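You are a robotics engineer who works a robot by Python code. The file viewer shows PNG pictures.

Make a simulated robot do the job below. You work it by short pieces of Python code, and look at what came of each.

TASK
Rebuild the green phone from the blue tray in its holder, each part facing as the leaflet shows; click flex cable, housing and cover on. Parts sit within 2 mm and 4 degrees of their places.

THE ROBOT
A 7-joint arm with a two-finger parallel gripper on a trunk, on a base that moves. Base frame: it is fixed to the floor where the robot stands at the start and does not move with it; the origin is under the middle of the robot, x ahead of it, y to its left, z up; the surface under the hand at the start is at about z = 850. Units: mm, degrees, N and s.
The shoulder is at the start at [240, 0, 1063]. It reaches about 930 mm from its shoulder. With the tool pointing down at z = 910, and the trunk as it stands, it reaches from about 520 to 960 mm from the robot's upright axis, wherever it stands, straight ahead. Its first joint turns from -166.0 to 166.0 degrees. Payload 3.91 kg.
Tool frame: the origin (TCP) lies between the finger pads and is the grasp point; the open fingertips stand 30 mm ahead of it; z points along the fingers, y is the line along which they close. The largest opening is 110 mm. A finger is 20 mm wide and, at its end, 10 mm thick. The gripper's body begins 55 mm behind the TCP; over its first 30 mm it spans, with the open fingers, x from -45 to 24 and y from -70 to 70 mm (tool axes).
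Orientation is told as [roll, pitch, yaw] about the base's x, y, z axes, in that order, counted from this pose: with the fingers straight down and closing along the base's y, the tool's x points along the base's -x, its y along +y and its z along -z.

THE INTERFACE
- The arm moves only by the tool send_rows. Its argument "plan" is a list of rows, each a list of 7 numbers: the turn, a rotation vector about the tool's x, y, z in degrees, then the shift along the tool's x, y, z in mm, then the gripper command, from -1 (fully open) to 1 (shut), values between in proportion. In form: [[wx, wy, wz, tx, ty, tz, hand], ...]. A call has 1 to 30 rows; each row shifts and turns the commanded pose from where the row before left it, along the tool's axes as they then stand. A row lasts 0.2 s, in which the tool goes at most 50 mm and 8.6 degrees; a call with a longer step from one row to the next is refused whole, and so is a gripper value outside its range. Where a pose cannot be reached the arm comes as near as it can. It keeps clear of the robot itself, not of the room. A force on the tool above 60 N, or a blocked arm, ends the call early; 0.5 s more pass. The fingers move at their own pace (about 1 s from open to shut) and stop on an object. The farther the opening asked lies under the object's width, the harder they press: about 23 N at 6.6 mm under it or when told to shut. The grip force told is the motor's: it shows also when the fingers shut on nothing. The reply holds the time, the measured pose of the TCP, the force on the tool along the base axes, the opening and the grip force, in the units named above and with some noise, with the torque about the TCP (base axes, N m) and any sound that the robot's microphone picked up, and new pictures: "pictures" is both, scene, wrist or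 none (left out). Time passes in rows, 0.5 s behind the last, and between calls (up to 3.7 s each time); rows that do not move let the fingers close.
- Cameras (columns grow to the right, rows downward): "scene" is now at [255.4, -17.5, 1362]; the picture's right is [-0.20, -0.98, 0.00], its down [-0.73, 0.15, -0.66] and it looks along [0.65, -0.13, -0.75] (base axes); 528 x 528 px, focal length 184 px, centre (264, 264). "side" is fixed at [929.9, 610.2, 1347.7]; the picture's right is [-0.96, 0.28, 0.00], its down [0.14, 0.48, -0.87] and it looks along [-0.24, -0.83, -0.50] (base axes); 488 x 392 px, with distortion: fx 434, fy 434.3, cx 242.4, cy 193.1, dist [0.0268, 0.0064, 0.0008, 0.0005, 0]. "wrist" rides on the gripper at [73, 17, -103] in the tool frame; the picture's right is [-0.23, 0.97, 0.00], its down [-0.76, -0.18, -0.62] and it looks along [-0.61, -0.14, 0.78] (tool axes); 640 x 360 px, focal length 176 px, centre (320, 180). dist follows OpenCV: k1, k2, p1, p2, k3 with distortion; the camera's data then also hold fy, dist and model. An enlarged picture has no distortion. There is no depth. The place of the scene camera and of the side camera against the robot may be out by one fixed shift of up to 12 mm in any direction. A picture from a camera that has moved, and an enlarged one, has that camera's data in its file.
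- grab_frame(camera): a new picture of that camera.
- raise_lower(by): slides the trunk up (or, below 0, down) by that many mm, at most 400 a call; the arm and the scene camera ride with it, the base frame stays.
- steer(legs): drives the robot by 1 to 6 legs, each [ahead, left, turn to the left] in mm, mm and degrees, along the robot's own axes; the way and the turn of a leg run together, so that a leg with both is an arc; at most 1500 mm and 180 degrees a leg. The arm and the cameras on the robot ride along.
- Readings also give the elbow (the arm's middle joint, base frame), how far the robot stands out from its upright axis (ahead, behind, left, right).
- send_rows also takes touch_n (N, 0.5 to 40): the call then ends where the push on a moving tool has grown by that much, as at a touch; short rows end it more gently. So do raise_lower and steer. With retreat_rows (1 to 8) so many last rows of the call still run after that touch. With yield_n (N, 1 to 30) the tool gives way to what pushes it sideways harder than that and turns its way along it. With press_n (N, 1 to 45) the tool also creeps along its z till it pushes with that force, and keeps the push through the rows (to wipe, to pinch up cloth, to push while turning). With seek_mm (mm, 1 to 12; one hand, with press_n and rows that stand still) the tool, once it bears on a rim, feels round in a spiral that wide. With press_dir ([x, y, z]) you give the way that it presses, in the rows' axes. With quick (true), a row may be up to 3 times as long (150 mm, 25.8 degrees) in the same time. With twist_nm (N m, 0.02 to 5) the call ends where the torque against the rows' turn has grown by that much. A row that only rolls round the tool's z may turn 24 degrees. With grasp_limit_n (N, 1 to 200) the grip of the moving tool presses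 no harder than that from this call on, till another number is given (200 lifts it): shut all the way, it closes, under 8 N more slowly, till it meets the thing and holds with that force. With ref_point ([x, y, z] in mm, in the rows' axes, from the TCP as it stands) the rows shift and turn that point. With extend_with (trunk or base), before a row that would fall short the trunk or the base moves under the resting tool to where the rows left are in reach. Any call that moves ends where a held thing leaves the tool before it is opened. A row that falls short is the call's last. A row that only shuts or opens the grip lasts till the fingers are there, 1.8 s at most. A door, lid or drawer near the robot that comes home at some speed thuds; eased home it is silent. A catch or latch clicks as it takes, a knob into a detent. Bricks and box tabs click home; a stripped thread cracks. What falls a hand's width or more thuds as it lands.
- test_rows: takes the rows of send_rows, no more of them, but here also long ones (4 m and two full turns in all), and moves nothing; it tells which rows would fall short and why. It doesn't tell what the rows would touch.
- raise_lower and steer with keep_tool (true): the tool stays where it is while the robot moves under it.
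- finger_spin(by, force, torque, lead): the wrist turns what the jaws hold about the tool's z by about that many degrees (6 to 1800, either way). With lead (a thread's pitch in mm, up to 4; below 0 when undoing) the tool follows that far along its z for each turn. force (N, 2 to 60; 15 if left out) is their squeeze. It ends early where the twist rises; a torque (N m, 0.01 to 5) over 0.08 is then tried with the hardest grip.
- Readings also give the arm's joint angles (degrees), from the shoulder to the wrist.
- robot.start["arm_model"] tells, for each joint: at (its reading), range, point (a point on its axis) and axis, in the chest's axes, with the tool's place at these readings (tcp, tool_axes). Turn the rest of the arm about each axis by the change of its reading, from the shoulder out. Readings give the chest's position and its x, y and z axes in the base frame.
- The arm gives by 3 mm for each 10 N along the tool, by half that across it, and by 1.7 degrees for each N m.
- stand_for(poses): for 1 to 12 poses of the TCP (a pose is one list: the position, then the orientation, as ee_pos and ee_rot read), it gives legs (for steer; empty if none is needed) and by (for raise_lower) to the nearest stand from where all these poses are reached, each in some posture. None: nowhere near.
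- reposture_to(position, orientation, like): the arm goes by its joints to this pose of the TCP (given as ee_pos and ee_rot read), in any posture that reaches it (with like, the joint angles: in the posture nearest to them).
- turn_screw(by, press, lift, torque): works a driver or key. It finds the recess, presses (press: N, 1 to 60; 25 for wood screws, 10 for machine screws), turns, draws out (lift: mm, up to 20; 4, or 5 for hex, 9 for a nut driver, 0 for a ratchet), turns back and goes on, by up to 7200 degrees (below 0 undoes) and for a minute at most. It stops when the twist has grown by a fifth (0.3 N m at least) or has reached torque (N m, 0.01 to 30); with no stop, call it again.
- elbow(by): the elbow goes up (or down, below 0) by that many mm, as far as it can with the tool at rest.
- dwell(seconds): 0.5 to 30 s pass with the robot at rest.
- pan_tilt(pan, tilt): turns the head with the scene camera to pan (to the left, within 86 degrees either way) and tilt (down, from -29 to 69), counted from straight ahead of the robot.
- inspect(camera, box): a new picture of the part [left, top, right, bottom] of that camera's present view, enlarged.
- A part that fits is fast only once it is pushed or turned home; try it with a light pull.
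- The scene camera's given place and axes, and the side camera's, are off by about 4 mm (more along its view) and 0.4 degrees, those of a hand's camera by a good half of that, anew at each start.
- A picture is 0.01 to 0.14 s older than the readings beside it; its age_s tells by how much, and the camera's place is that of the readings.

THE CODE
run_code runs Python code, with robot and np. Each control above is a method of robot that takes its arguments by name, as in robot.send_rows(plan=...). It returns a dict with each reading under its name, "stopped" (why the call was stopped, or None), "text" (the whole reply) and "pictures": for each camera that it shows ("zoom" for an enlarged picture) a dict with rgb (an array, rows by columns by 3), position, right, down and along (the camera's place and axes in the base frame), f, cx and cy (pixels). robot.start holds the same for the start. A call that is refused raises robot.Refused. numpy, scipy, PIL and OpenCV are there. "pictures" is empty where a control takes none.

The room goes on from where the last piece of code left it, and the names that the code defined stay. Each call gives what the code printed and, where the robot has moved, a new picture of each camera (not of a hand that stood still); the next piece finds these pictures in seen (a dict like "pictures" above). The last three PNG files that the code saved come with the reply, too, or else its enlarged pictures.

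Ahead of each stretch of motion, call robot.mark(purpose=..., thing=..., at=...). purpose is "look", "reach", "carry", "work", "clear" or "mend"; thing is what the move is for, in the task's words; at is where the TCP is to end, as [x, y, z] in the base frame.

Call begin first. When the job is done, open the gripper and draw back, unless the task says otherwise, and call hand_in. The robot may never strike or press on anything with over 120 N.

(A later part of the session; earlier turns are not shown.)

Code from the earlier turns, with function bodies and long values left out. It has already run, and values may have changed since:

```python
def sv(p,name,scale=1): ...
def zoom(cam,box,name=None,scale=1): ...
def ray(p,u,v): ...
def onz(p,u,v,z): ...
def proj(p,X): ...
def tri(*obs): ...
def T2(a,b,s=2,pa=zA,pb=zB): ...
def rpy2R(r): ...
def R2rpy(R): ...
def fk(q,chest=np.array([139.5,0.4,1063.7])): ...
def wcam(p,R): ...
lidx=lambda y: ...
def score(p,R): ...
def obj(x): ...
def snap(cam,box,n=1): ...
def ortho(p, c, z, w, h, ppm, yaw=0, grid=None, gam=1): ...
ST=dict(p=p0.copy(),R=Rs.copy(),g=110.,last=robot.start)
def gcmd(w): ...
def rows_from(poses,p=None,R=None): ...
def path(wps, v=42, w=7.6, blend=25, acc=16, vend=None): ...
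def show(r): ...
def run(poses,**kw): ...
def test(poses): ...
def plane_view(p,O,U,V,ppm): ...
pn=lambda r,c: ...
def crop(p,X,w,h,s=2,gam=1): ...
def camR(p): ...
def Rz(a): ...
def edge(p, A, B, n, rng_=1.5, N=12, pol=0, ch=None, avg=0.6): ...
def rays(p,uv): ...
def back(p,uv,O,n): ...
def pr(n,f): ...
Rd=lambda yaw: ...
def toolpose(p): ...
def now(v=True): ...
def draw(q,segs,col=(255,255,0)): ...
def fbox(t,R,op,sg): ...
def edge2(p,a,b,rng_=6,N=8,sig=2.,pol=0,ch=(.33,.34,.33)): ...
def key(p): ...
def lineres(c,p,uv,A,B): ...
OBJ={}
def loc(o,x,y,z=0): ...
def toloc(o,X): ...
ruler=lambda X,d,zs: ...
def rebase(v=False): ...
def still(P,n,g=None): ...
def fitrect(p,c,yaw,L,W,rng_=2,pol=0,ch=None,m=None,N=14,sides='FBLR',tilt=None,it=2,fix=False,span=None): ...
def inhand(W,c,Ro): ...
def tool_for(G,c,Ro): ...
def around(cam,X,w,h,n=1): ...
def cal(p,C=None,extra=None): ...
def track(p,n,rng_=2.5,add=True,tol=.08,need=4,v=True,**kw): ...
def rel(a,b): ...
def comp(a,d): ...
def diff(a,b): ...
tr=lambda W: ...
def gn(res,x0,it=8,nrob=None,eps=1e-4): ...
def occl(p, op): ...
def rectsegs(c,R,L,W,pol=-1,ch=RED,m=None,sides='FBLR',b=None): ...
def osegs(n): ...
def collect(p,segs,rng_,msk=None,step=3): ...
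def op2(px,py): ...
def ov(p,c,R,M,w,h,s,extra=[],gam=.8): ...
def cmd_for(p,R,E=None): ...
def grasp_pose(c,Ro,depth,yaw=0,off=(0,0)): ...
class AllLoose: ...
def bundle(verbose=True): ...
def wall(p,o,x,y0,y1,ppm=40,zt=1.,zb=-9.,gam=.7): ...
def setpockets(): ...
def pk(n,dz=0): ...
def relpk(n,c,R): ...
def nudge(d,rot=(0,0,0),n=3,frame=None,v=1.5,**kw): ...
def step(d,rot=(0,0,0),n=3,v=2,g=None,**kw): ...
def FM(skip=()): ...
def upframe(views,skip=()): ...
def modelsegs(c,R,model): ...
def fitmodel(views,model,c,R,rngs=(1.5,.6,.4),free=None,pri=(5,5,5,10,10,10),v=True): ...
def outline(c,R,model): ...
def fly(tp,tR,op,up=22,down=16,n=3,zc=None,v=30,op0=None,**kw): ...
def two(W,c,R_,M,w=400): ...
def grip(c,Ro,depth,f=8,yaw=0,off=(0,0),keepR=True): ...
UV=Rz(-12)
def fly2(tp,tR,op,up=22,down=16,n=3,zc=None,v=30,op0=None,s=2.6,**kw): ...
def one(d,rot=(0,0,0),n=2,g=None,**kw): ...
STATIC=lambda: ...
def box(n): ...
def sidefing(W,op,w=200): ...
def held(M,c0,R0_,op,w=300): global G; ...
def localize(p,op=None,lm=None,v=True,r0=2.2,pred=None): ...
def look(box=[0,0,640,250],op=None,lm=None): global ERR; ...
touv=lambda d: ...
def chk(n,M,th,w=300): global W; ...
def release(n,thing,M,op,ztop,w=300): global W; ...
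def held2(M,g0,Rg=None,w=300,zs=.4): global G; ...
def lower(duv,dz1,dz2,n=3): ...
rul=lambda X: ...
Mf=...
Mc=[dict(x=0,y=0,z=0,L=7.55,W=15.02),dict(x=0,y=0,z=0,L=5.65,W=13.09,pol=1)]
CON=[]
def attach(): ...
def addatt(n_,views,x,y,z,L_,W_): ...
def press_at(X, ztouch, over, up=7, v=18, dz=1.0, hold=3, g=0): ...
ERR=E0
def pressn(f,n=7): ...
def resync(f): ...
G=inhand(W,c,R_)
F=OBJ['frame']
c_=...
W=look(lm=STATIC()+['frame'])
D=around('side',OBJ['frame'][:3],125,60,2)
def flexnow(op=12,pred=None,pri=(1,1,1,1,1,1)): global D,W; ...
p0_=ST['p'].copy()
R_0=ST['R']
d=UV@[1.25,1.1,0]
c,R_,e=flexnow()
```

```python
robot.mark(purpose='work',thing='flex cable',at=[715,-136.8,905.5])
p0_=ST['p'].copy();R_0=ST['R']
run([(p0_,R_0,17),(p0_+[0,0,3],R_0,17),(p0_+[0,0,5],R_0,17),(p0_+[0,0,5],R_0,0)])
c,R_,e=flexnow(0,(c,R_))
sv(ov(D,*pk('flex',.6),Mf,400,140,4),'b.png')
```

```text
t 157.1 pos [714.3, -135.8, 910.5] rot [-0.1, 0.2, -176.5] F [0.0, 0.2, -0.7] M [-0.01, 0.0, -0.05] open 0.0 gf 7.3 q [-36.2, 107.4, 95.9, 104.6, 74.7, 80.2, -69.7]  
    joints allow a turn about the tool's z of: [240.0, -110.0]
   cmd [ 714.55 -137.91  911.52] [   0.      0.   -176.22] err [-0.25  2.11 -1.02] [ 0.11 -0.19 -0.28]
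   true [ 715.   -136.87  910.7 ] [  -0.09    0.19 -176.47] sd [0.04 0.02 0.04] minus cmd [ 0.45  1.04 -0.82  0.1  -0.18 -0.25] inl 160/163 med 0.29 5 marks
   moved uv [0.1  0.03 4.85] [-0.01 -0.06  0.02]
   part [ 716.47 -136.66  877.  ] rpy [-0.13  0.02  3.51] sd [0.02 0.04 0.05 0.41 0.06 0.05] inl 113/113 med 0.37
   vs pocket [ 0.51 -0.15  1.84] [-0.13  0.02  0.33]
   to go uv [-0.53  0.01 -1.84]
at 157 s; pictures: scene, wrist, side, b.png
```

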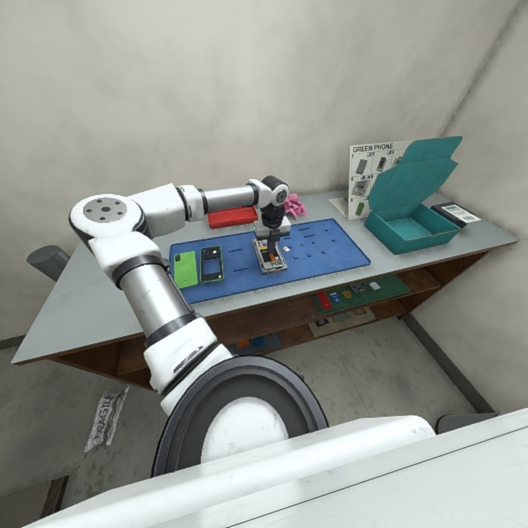

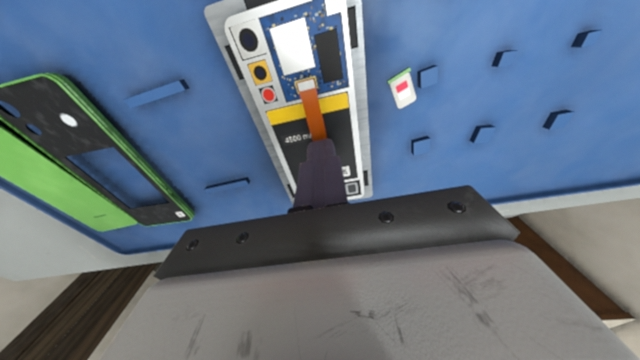

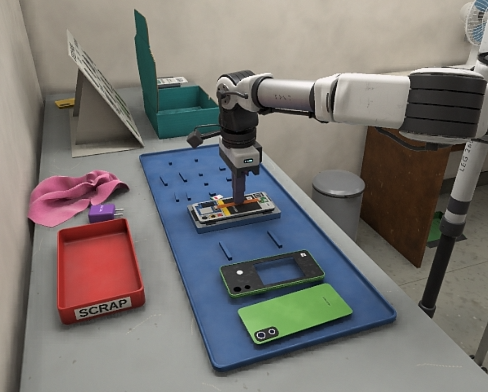

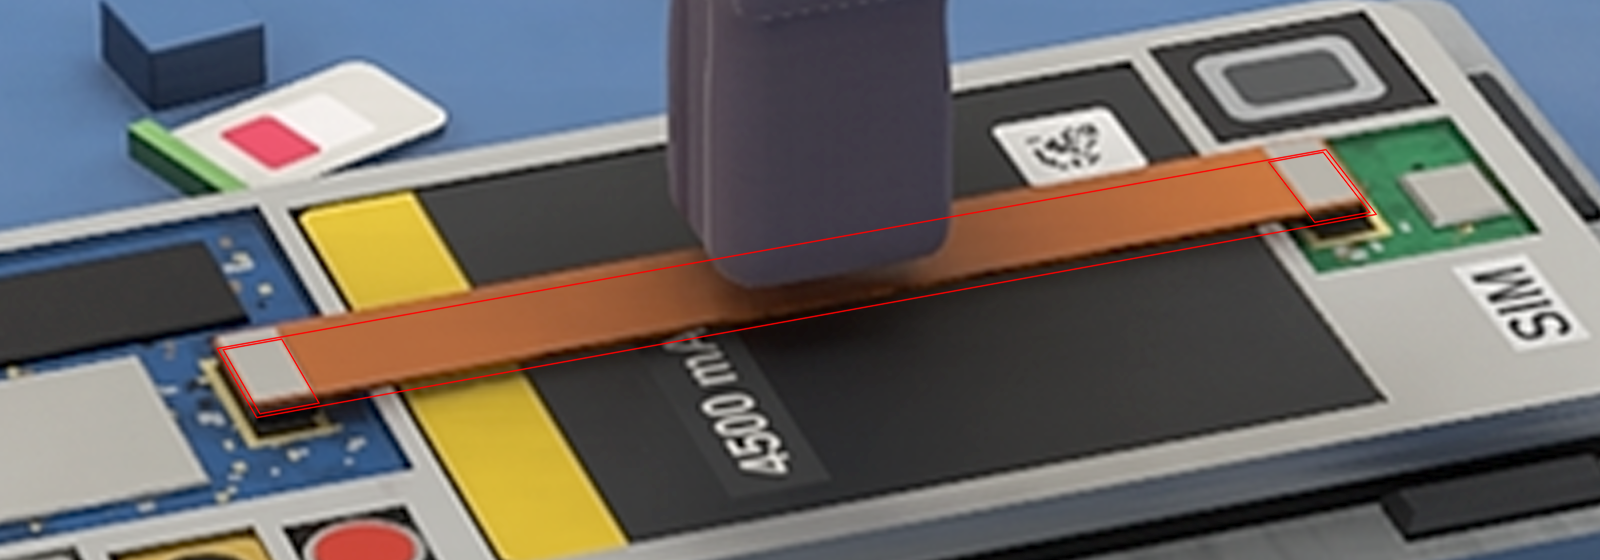

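```python
p0_=ST['p'].copy()
r=run(still([(p0_+[0,0,-dz],R_0,0) for dz in (2.5,4.5)],3))
c,R_,e=flexnow(0,(c-[0,0,.6],R_))
r=run(still([(p0_+[0,0,-dz],R_0,0) for dz in (5.5,6.5)],3))
c,R_,e=flexnow(0,(c-[0,0,.4],R_))
sv(ov(D,*pk('flex',.6),Mf,400,140,4),'b.png')
```

```text
t 158.2 pos [714.2, -137.0, 905.8] rot [-0.1, 0.2, -176.5] F [-0.2, -0.5, 0.0] M [-0.02, 0.03, 0.02] open 0.0 gf 7.0 q [-36.0, 107.1, 96.3, 104.7, 75.1, 79.9, -69.9]  
    mean force: [0.27, -0.06, 0.24]
    joints allow a turn about the tool's z of: [240.0, -110.0]
   cmd [ 714.55 -137.91  907.02] [   0.      0.   -176.22] err [-0.35  0.91 -1.22] [ 0.11 -0.19 -0.28]
   true [ 714.79 -137.77  906.02] [  -0.09    0.16 -176.48] sd [0.04 0.02 0.03] minus cmd [ 0.24  0.14 -1.    0.1  -0.15 -0.26] inl 165/168 med 0.34 5 marks
   moved uv [-0.02 -0.92 -4.67] [-0.01  0.03 -0.01]
   part [ 716.44 -136.71  875.99] rpy [ 0.22 -0.26  3.55] sd [0.02 0.03 0.04 0.31 0.05 0.05] inl 110/111 med 0.36
   vs pocket [ 0.48 -0.19  0.83] [ 0.22 -0.26  0.38]
   to go uv [-0.52  0.06 -0.83]
t 159.3 pos [714.3, -136.9, 905.4] rot [-0.1, 0.2, -176.5] F [-1.2, -0.9, 3.1] M [0.06, 0.0, -0.02] open 0.0 gf 6.7 q [-36.0, 107.0, 96.4, 104.6, 75.1, 79.8, -69.9]  
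    mean force: [0.12, -0.25, 2.95]
    joints allow a turn about the tool's z of: [240.0, -110.0]
   cmd [ 714.55 -137.91  905.02] [   0.      0.   -176.22] err [-0.25  1.01  0.38] [ 0.11 -0.19 -0.28]
   true [ 714.87 -137.7   905.69] [  -0.08    0.16 -176.48] sd [0.04 0.02 0.03] minus cmd [ 0.32  0.22  0.67  0.09 -0.16 -0.25] inl 164/167 med 0.34 5 marks
   moved uv [ 0.06  0.09 -0.33] [-0.01 -0.01  0.01]
   part [ 716.52 -136.65  875.69] rpy [ 0.1  -0.04  3.57] sd [0.02 0.03 0.04 0.31 0.05 0.05] inl 100/100 med 0.30
   vs pocket [ 0.56 -0.14  0.54] [ 0.1  -0.04  0.4 ]
   to go uv [-0.58 -0.01 -0.54]
at 159 s; pictures: scene, wrist, side, b.png
```

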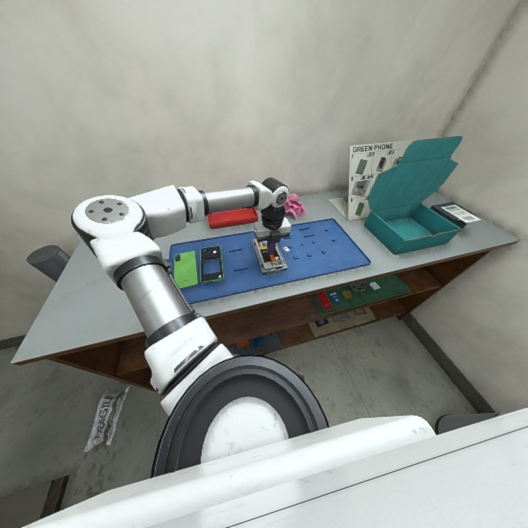

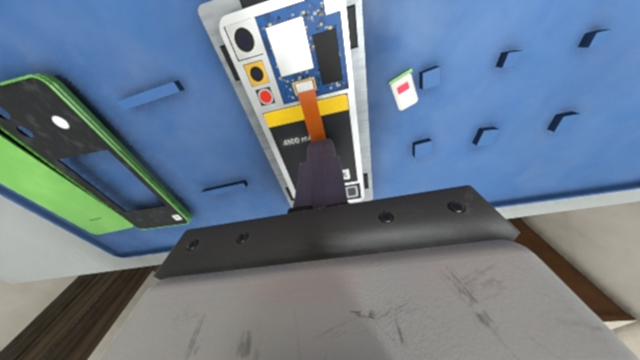

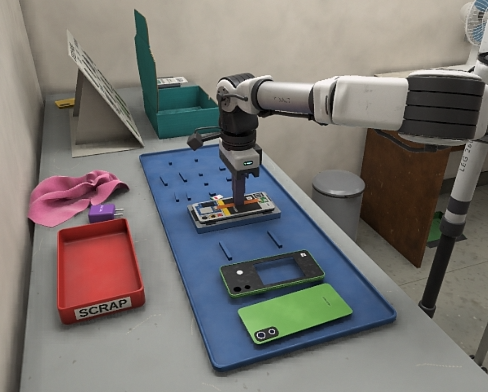

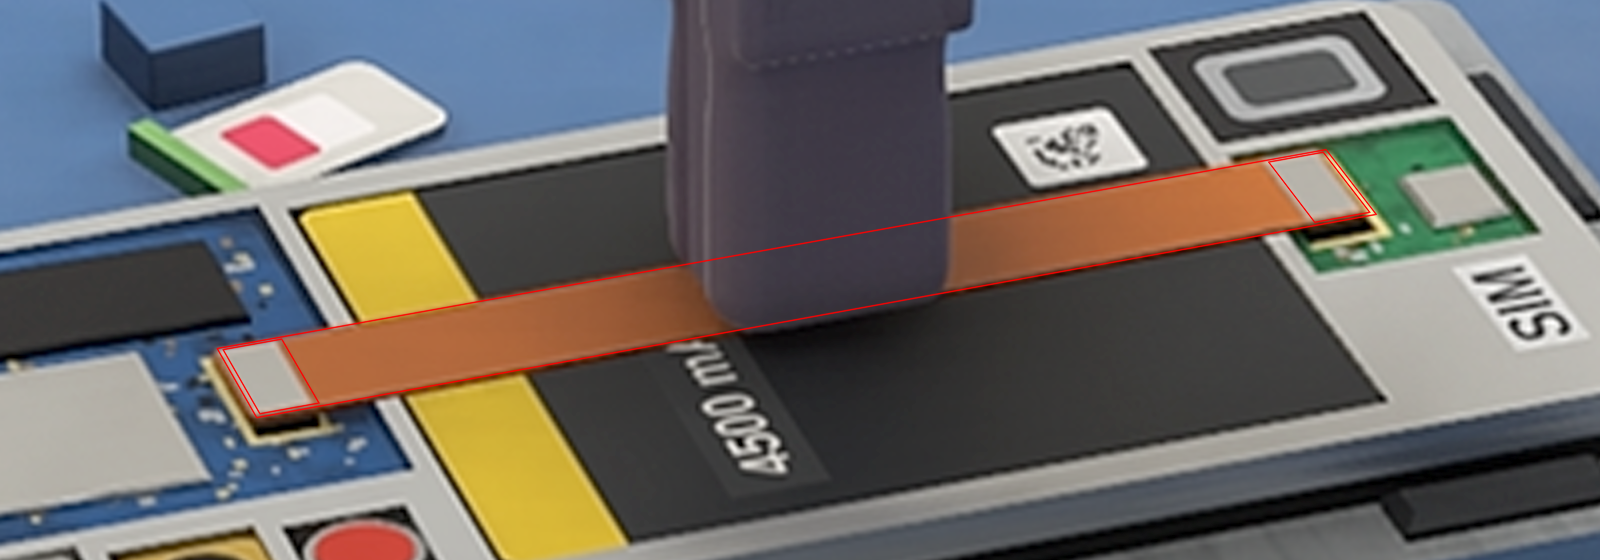

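```python
r=run(still([(p0_+[0,0,-dz],R_0,0) for dz in (9,11.5,13.5)],3))
c,R_,e=flexnow(0,(c,R_))
robot.mark(purpose='clear',thing='flex cable',at=[714.9,-137.7,911])
run(still([(p0_+[0,0,-dz],R_0,0) for dz in (10,7,5,3,0)],2))
c,R_,e=flexnow(0,(c+[0,0,.7],R_))
sv(ov(D,*pk('flex',.6),Mf,400,140,4),'b.png')
```

```text
t 160.6 pos [714.4, -137.2, 905.8] rot [0.1, 0.5, -176.5] F [-0.4, -1.1, 16.9] M [0.0, 0.05, 0.0] open 0.0 gf 6.8 q [-36.1, 106.9, 96.5, 104.6, 75.3, 79.6, -69.8]  
    mean force: [-0.2, -0.55, 17.39]
    joints allow a turn about the tool's z of: [240.0, -110.0]
   cmd [ 714.55 -137.91  898.02] [   0.      0.   -176.22] err [-0.15  0.71  7.78] [-0.07 -0.51 -0.28]
   true [ 714.77 -137.61  905.39] [   0.09    0.34 -176.49] sd [0.04 0.02 0.03] minus cmd [ 0.22  0.3   7.37 -0.07 -0.35 -0.26] inl 164/167 med 0.32 5 marks
   moved uv [-0.11  0.06 -0.3 ] [-0.12 -0.22 -0.01]
   part [ 716.47 -136.66  875.54] rpy [ 0.15 -0.06  3.58] sd [0.02 0.03 0.04 0.32 0.05 0.05] inl 101/106 med 0.39
   vs pocket [ 0.52 -0.14  0.38] [ 0.15 -0.06  0.4 ]
   to go uv [-0.54 -0.   -0.38]
t 162.1 pos [715.5, -137.3, 911.3] rot [-0.1, 0.2, -176.4] F [0.5, 0.2, 0.1] M [0.02, 0.01, 0.01] open 0.0 gf 6.6 q [-36.3, 107.4, 95.9, 104.6, 74.7, 80.2, -69.7]  
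    mean force: [0.23, 0.22, -0.07]
    joints allow a turn about the tool's z of: [240.0, -110.0]
   cmd [ 714.55 -137.91  911.52] [   0.      0.   -176.22] err [ 0.95  0.61 -0.22] [ 0.11 -0.19 -0.18]
   true [ 714.99 -136.59  910.85] [  -0.09    0.19 -176.47] sd [0.04 0.02 0.04] minus cmd [ 0.44  1.33 -0.66  0.1  -0.19 -0.25] inl 161/164 med 0.31 5 marks
   moved uv [0.   1.05 5.46] [0.14 0.19 0.01]
   part [ 716.49 -135.56  876.95] rpy [0.4  0.01 3.34] sd [0.02 0.04 0.04 0.35 0.06 0.05] inl 119/119 med 0.30
   vs pocket [0.59 0.96 1.8 ] [0.4  0.01 0.17]
   to go uv [-0.32 -1.08 -1.8 ]
at 162 s; pictures: scene, wrist, side, b.png
```

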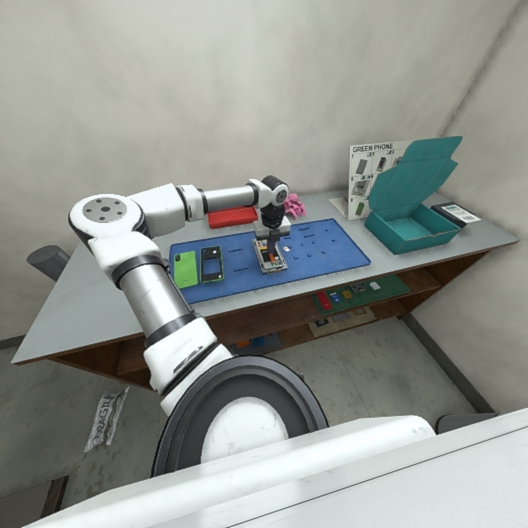

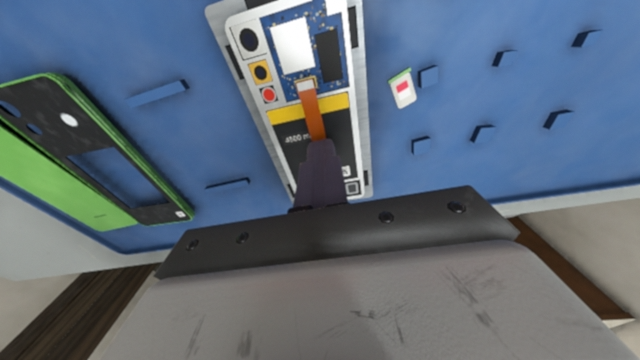

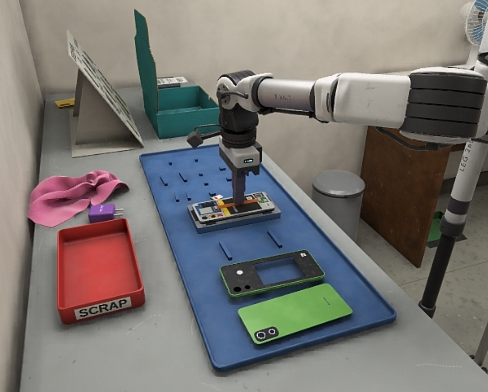

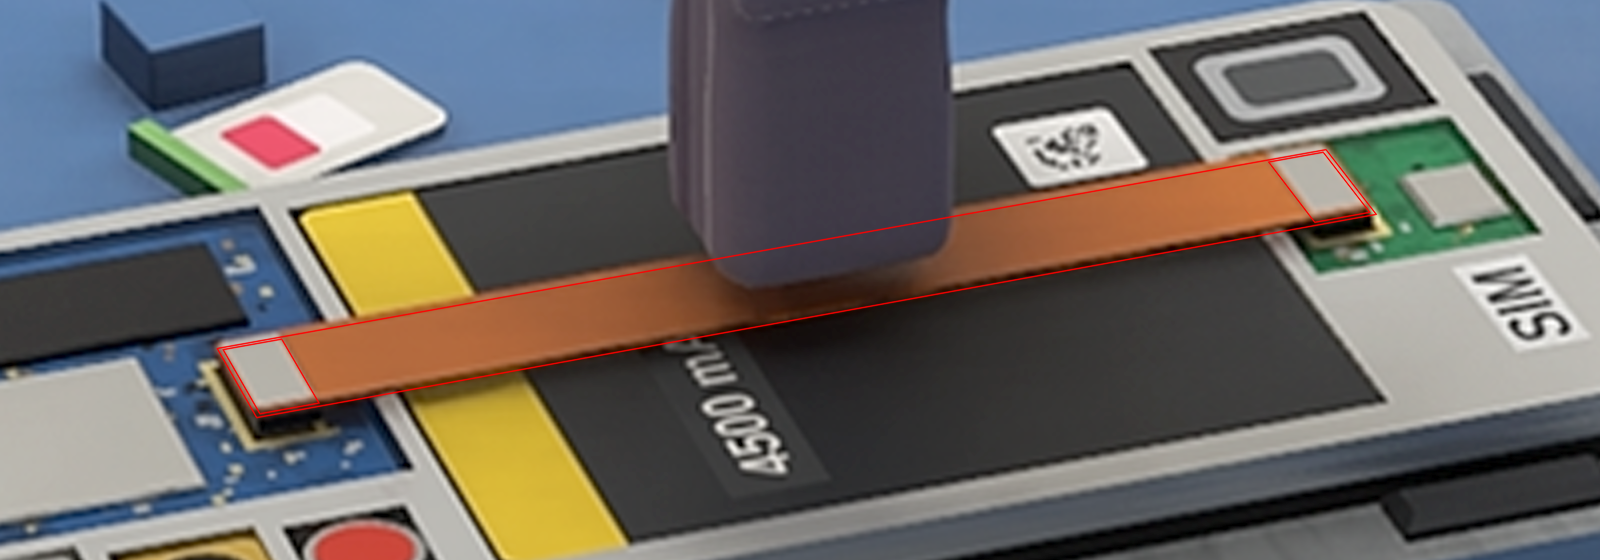

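```python
cf,Rf=c,R_
tp=np.r_[cf[:2],909.0]
robot.mark(purpose='work',thing='flex cable',at=tp.tolist())
p0_=ST['p'].copy();R_0=ST['R']
pc=tp-ERR[:3];top=pc+[0,0,6]
yw=-np.array([3,11,27,47,67,81,88,90.5,90.5]);ops=[10,25,45,65,85,92,92,92,92]
ps=[p0_+[0,0,3]]+[top]*5+[pc+[0,0,5],pc+[0,0,2],pc]
P_=still([(p_,Rz(y_)@R_0,o_) for p_,y_,o_ in zip(ps,yw,ops)],3)
run(P_)
c,R_,e=flexnow(92,(cf,Rf));print(inhand(W,c,R_)[0]);W93=W
sv(ov(D,*pk('flex',.6),Mf,440,200,3.6),'b.png')
```

```text
t 164.6 pos [715.8, -134.7, 908.6] rot [-0.3, 0.0, 93.2] F [0.1, 0.0, -0.6] M [0.03, -0.02, 0.01] open 92.4 gf 0.0 q [-36.8, 101.1, 91.3, 104.5, 79.7, 85.8, 19.7]  
    mean force: [0.29, 0.05, 0.01]
    joints allow a turn about the tool's z of: [150.0, -200.0]
   cmd [ 716.04 -136.88  909.66] [ 0.    0.   93.28] err [-0.24  2.18 -1.06] [ 0.02 -0.3  -0.08]
   true [ 716.64 -135.33  908.33] [-0.27  0.17 92.99] sd [0.04 0.02 0.03] minus cmd [ 0.6   1.56 -1.33 -0.16 -0.27 -0.28] inl 138/138 med 0.28 3 marks
   moved uv [ 1.35  1.57 -2.52] [  0.18  -0.07 -90.53]
   part [ 716.33 -135.57  876.93] rpy [ 0.97 -0.01  3.31] sd [0.1  0.02 0.04 0.28 0.08 0.05] inl 63/65 med 0.18
   vs pocket [0.44 0.95 1.77] [ 0.97 -0.01  0.13]
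   to go uv [-0.18 -1.04 -1.77]
[ 0.13  0.46 31.41]
at 165 s; pictures: scene, wrist, side, b.png
```

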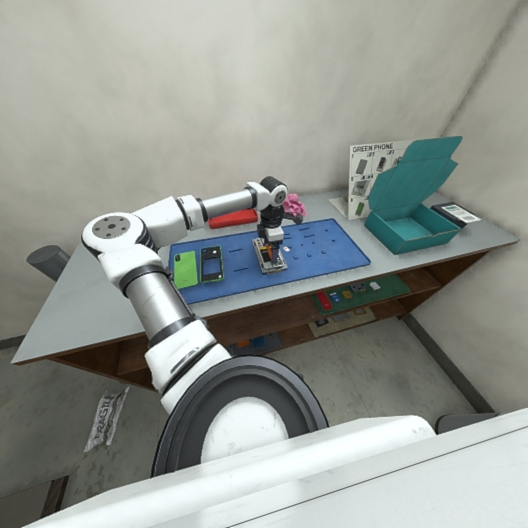

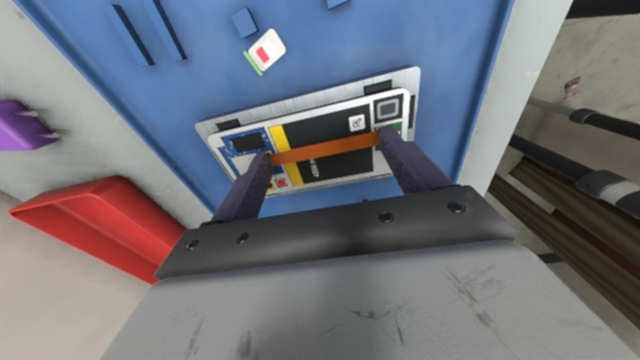

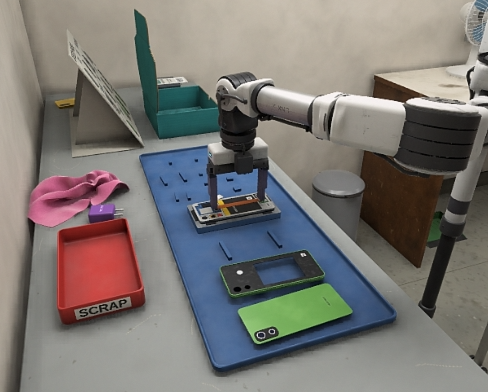

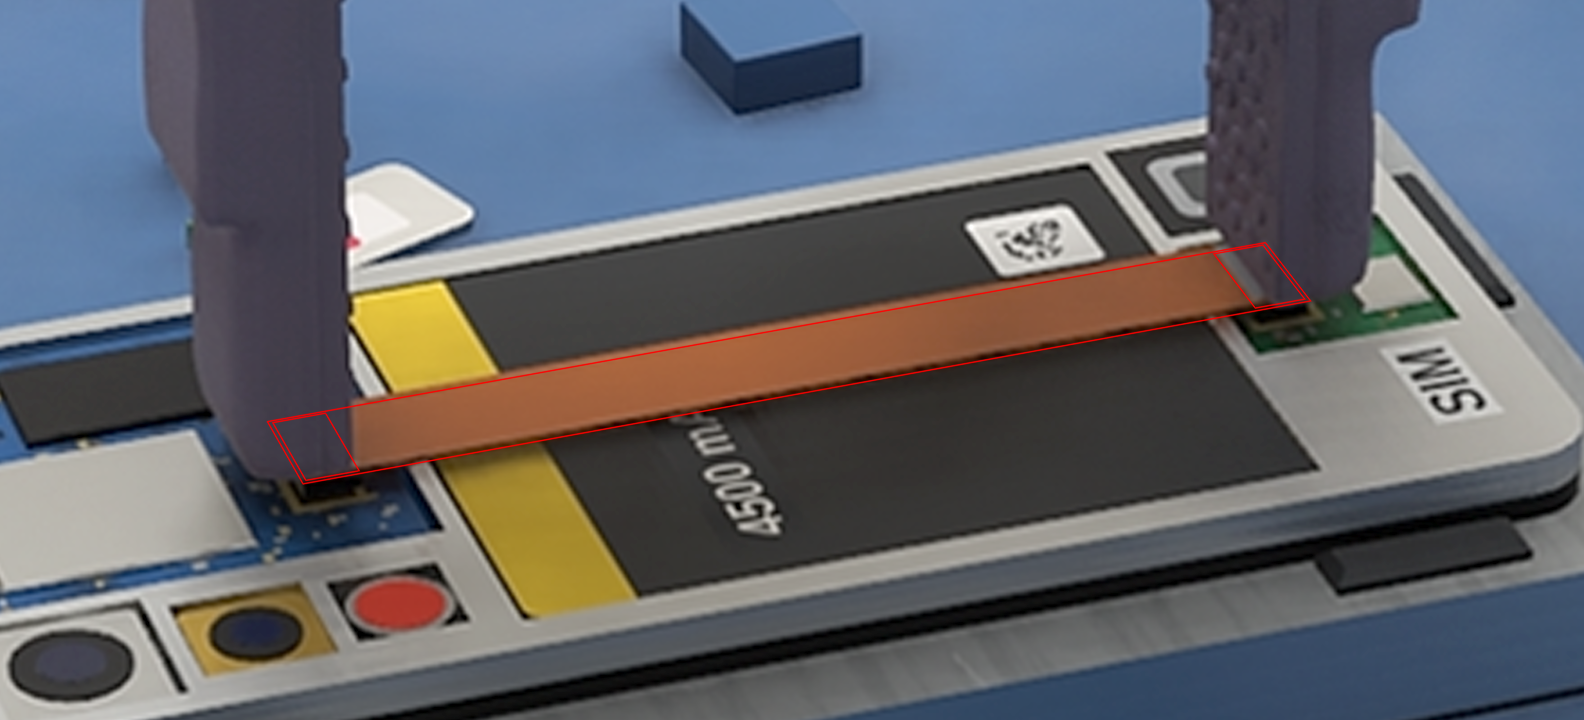

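```python
p0_=ST['p'].copy();R_0=ST['R']
run(still([(p0_+[0,0,-2.3],R_0,92),(p0_+[0,0,-2.3],R_0,92),(p0_+UV@[0,-1,-2.3],R_0,92)],3))
c,R_,e=flexnow(92,(cf+[0,-.5,-.9],Rf));print(inhand(W,c,R_)[0])
sv(ov(D,*pk('flex',.6),Mf,440,200,3.6),'b.png')
```

```text
t 165.9 pos [716.7, -137.9, 905.9] rot [-0.3, 0.0, 93.2] F [0.1, 0.8, 0.6] M [0.0, -0.02, 0.0] open 92.4 gf 0.1 q [-36.6, 101.0, 91.5, 104.5, 79.9, 85.6, 19.5]  
    mean force: [0.33, -0.01, 0.62]
    joints allow a turn about the tool's z of: [150.0, -200.0]
   cmd [ 715.84 -137.86  907.36] [ 0.    0.   93.28] err [ 0.86 -0.04 -1.46] [ 0.02 -0.3  -0.08]
   true [ 716.39 -136.77  906.47] [-0.27  0.16 93.04] sd [0.04 0.02 0.03] minus cmd [ 0.55  1.1  -0.89 -0.15 -0.27 -0.24] inl 135/135 med 0.27 3 marks
   moved uv [ 0.05 -1.46 -1.86] [0.01 0.   0.04]
   part [ 716.09 -136.99  876.42] rpy [ 0.51 -0.2   3.24] sd [0.11 0.05 0.08 0.27 0.18 0.1 ] inl 51/52 med 0.12
   vs pocket [ 0.12 -0.45  1.26] [ 0.51 -0.2   0.06]
   to go uv [-0.23  0.4  -1.26]
[ 0.12  0.45 30.05]
at 166 s; pictures: scene, wrist, side, b.png
```

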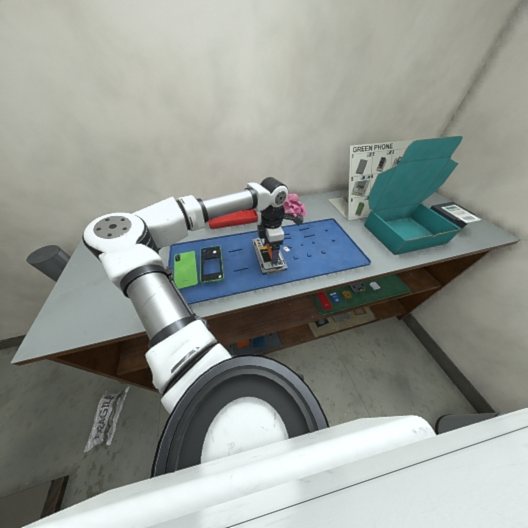

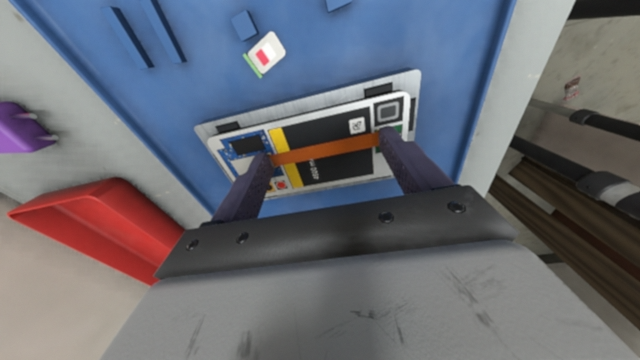

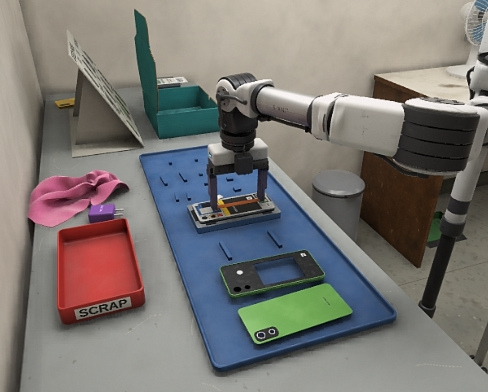

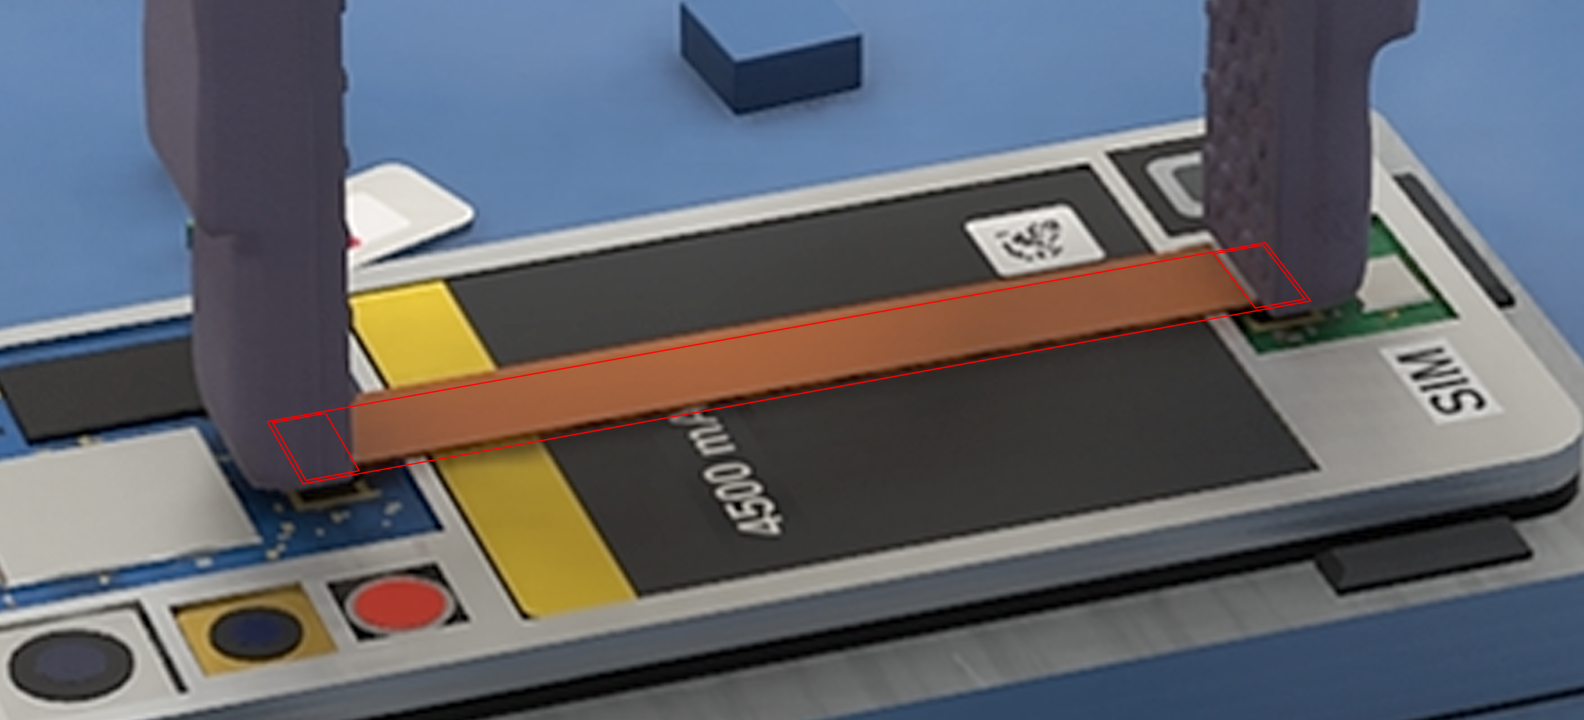

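```python
p0_=ST['p'].copy()
r=run(still([(p0_+[0,0,-dz],R_0,92) for dz in (2,4,6.5)],3))
c,R_,e=flexnow(92,(c-[0,0,.7],R_))
if len(r['text'].split('\n'))<=17:
    r=run(still([(p0_+[0,0,-dz],R_0,92) for dz in (10,13,15)],3))
    c,R_,e=flexnow(92,(c,R_))
sv(ov(D,*pk('flex',.6),Mf,440,200,3.6),'b.png')
```

```text
t 167.2 pos [715.8, -137.7, 905.4] rot [-0.1, 0.2, 93.1] F [0.5, 0.7, 12.8] M [0.02, 0.19, 0.05] open 92.4 gf 0.0 q [-36.5, 100.8, 91.7, 104.3, 79.9, 85.6, 19.7]  
    mean force: [0.63, 0.82, 12.19]
    joints allow a turn about the tool's z of: [150.0, -200.0]
   cmd [ 715.84 -137.86  900.86] [ 0.    0.   93.28] err [-0.04  0.16  4.54] [-0.19 -0.11 -0.18]
   true [ 716.45 -136.67  905.48] [-0.12  0.27 93.02] sd [0.04 0.02 0.03] minus cmd [ 0.61  1.19  4.61 -0.26 -0.13 -0.26] inl 136/136 med 0.29 3 marks
   moved uv [ 0.04  0.1  -1.  ] [-0.14  0.12 -0.02]
   part [ 716.13 -136.97  875.63] rpy [ 0.38 -0.09  3.15] sd [0.1  0.02 0.04 0.23 0.09 0.06] inl 61/61 med 0.08
   vs pocket [ 0.16 -0.43  0.48] [ 0.38 -0.09 -0.02]
   to go uv [-0.27  0.37 -0.48]
t 168.5 pos [715.7, -137.8, 905.1] rot [-0.2, 0.3, 93.1] F [0.9, 2.5, 28.8] M [0.06, 0.39, 0.04] open 92.4 gf 0.2 q [-36.4, 100.6, 91.8, 104.1, 80.0, 85.5, 19.8]  
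    mean force: [0.88, 2.04, 29.37]
    joints allow a turn about the tool's z of: [150.0, -200.0]
   cmd [ 715.84 -137.86  892.36] [ 0.    0.   93.28] err [-0.14  0.06 12.74] [-0.29 -0.22 -0.18]
   true [ 716.33 -136.71  905.2 ] [-0.17  0.37 93.  ] sd [0.04 0.02 0.03] minus cmd [ 0.5   1.15 12.84 -0.36 -0.19 -0.27] inl 135/135 med 0.49 3 marks
   moved uv [-0.1  -0.06 -0.28] [-0.09 -0.08 -0.02]
   part [ 716.09 -137.05  875.51] rpy [ 0.37 -0.11  3.17] sd [0.1  0.02 0.04 0.23 0.09 0.05] inl 63/63 med 0.11
   vs pocket [ 0.12 -0.51  0.35] [ 0.37 -0.11 -0.  ]
   to go uv [-0.25  0.46 -0.35]
at 169 s; pictures: scene, wrist, side, b.png
```

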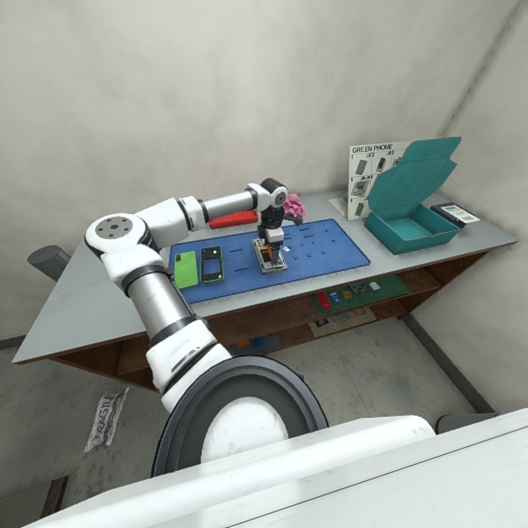

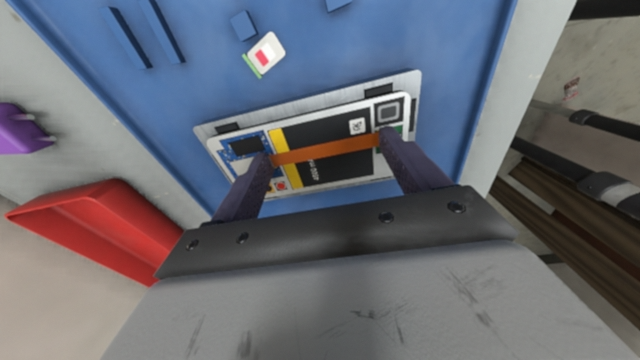

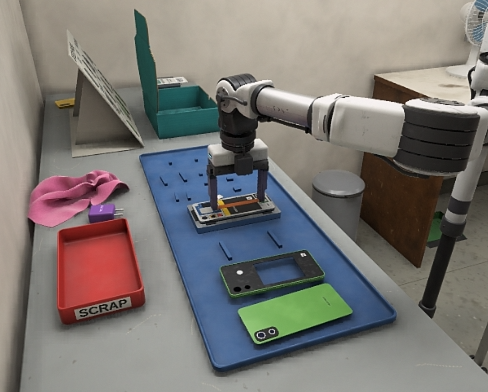

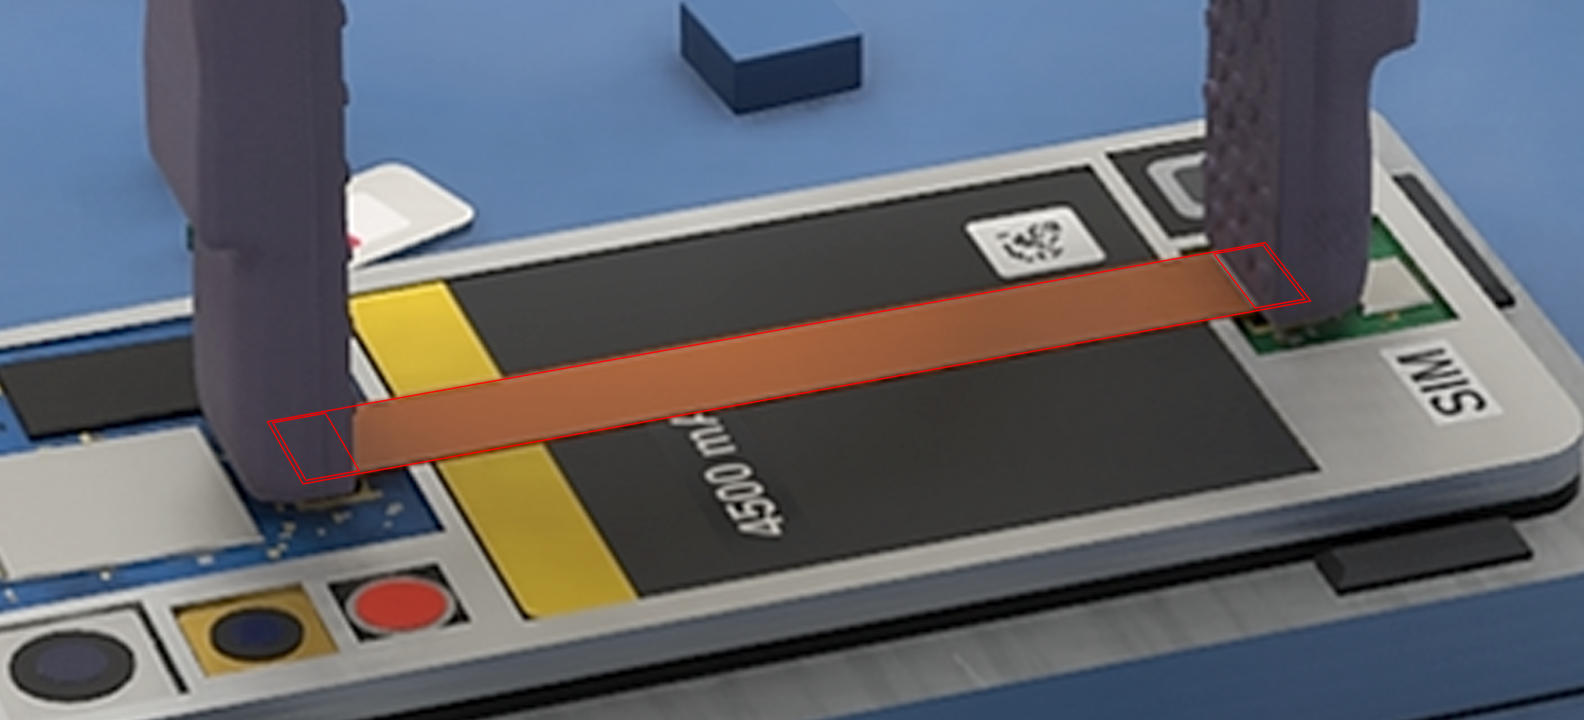

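```python
robot.mark(purpose='clear',thing='flex cable',at=[716.4,-136.7,908])
r=run(still([(p0_+[0,0,-dz],R_0,92) for dz in (11,7,4,2,1,0)],3))
c,R_,e=flexnow(92,(c+[0,0,.5],R_))
sv(ov(D,*pk('flex',.6),Mf,440,200,3.6),'b.png')
print(robot.start.keys()); print(robot.start['text'][:3000])
```

```text
t 170.4 pos [716.0, -135.0, 906.9] rot [-0.3, 0.1, 93.1] F [0.4, 1.0, 0.1] M [0.02, -0.01, 0.01] open 92.4 gf 0.1 q [-36.7, 101.1, 91.5, 104.5, 79.8, 85.6, 19.5]  
    mean force: [-0.07, 0.19, -0.15]
    joints allow a turn about the tool's z of: [150.0, -200.0]
   cmd [ 715.84 -137.86  907.36] [ 0.    0.   93.28] err [ 0.16  2.86 -0.46] [-0.08 -0.31 -0.18]
   true [ 716.12 -136.73  907.14] [-0.29  0.2  93.02] sd [0.04 0.02 0.03] minus cmd [ 0.28  1.13 -0.23 -0.19 -0.3  -0.26] inl 129/135 med 0.32 3 marks
   moved uv [-0.21 -0.06  1.94] [ 0.2  -0.08  0.02]
   part [ 715.45 -136.64  876.28] rpy [1.22 0.   3.3 ] sd [0.12 0.18 0.33 0.33 0.5  0.26] inl 37/41 med 0.15
   vs pocket [-0.5  -0.07  1.12] [1.22 0.   0.12]
   to go uv [ 0.46  0.2  -1.12]
dict_keys(['stopped', 'text', 'time', 'ee_pos', 'ee_rot', 'ft_force', 'wrist_torque', 'opening', 'gripper_force', 'joint angles', 'elbow', 'trunk travel left (down, up)', 'robot x, y, heading', 'stands out', 'chest position', 'chest axes', 'head pan, tilt', 'pictures', 'arm_model'])
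time: 0.0
ee_pos: [527.8, -170.3, 1152.0]
ee_rot: [0.0, -0.1, 0.0]
ft_force: [-0.7, 0.0, 0.3]
wrist_torque: [-0.01, 0.04, 0.0]
opening: 110.2
gripper_force: 0.0
joint angles: [-33.0, 109.4, 52.8, 115.2, 54.1, 112.0, 84.1]
elbow: [533.8, 159.3, 1203.7]
trunk travel left (down, up): [-578.0, 105.0]
robot x, y, heading: [-2.0, -3.2, 0.3]
stands out: [612.0, 340.0, 340.0, 340.0]
chest position: [139.5, 0.4, 1063.7]
chest axes: [[1.0, 0.0, 0.0], [0.0, 1.0, 0.0], [0.0, 0.0, 1.0]]
head pan, tilt: [-11.6, 48.5]
at 170 s; pictures: scene, wrist, side, b.png
```

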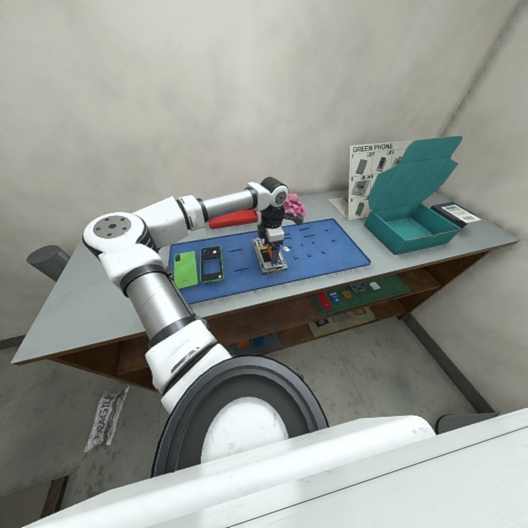

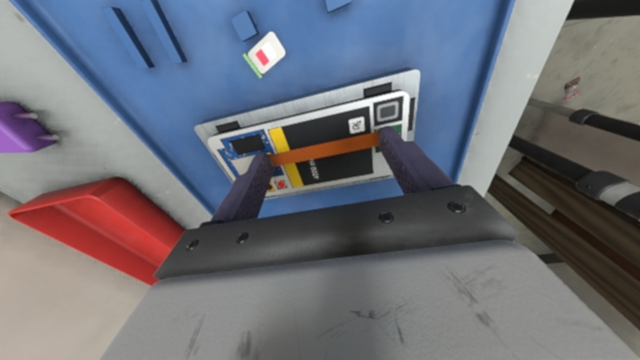

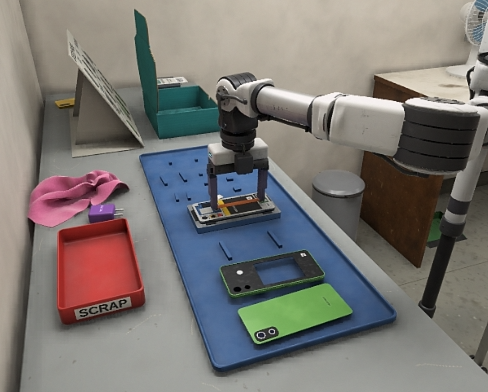

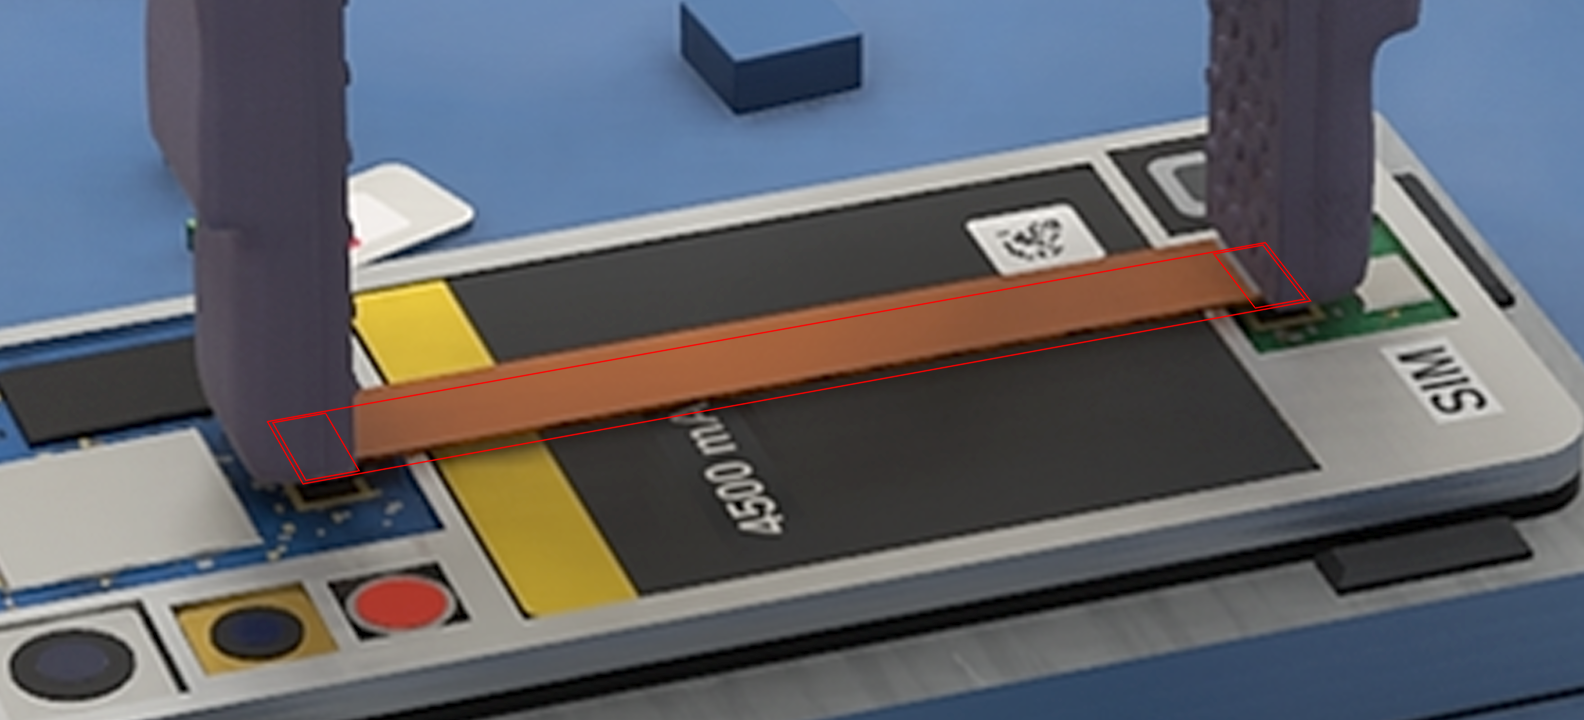

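```python
robot.mark(purpose='mend',thing='flex cable',at=[716.1,-136.7,905.7])
p0_=ST['p'].copy()
r=run([(p0_+[0,0,1.5],R_0,92),(p0_+[0,0,1.5],R_0,92),(p0_+[0,0,1.5],R_0,109)])
c,R_,e=flexnow(109,(pk('flex',1.8)[0]+[0,-.45,0],Rz(3.2)));print(inhand(W,c,R_)[0])
sv(ov(D,c,R_,Mf,440,200,3.6),'b.png')
sv(np.hstack([ov(W,c+R_@[s*49,0,0],R_,[dict(m,x=m['x']-s*49) for m in Mf],200,160,4) for s in (1,-1)]),'a.png')
```

```text
t 171.3 pos [717.1, -136.2, 908.2] rot [-0.2, 0.2, 93.1] F [0.0, 0.1, 0.5] M [-0.02, 0.0, -0.01] open 109.4 gf 0.1 q [-36.7, 101.2, 91.4, 104.5, 79.7, 85.7, 19.6]  
    mean force: [0.09, 0.22, -0.33]
    joints allow a turn about the tool's z of: [150.0, -200.0]
   cmd [ 715.84 -137.86  908.86] [ 0.    0.   93.28] err [ 1.26  1.66 -0.66] [-0.19 -0.21 -0.18]
   true [ 716.24 -135.89  907.97] [-0.27  0.22 93.01] sd [0.04 0.02 0.03] minus cmd [ 0.4   1.97 -0.9  -0.2  -0.28 -0.26] inl 129/133 med 0.31 3 marks
   moved uv [-0.06  0.85  0.83] [-0.02  0.02 -0.01]
   part [ 715.94 -137.    877.06] rpy [0.25 0.   3.22] sd [0.02 0.02 0.02 0.18 0.04 0.03] inl 160/161 med 0.35
   vs pocket [-0.03 -0.45  1.91] [0.25 0.   0.05]
   to go uv [-0.09  0.44 -1.91]
[ 0.97  0.5  30.91]
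at 171 s; pictures: scene, wrist, side, b.png, a.png
```

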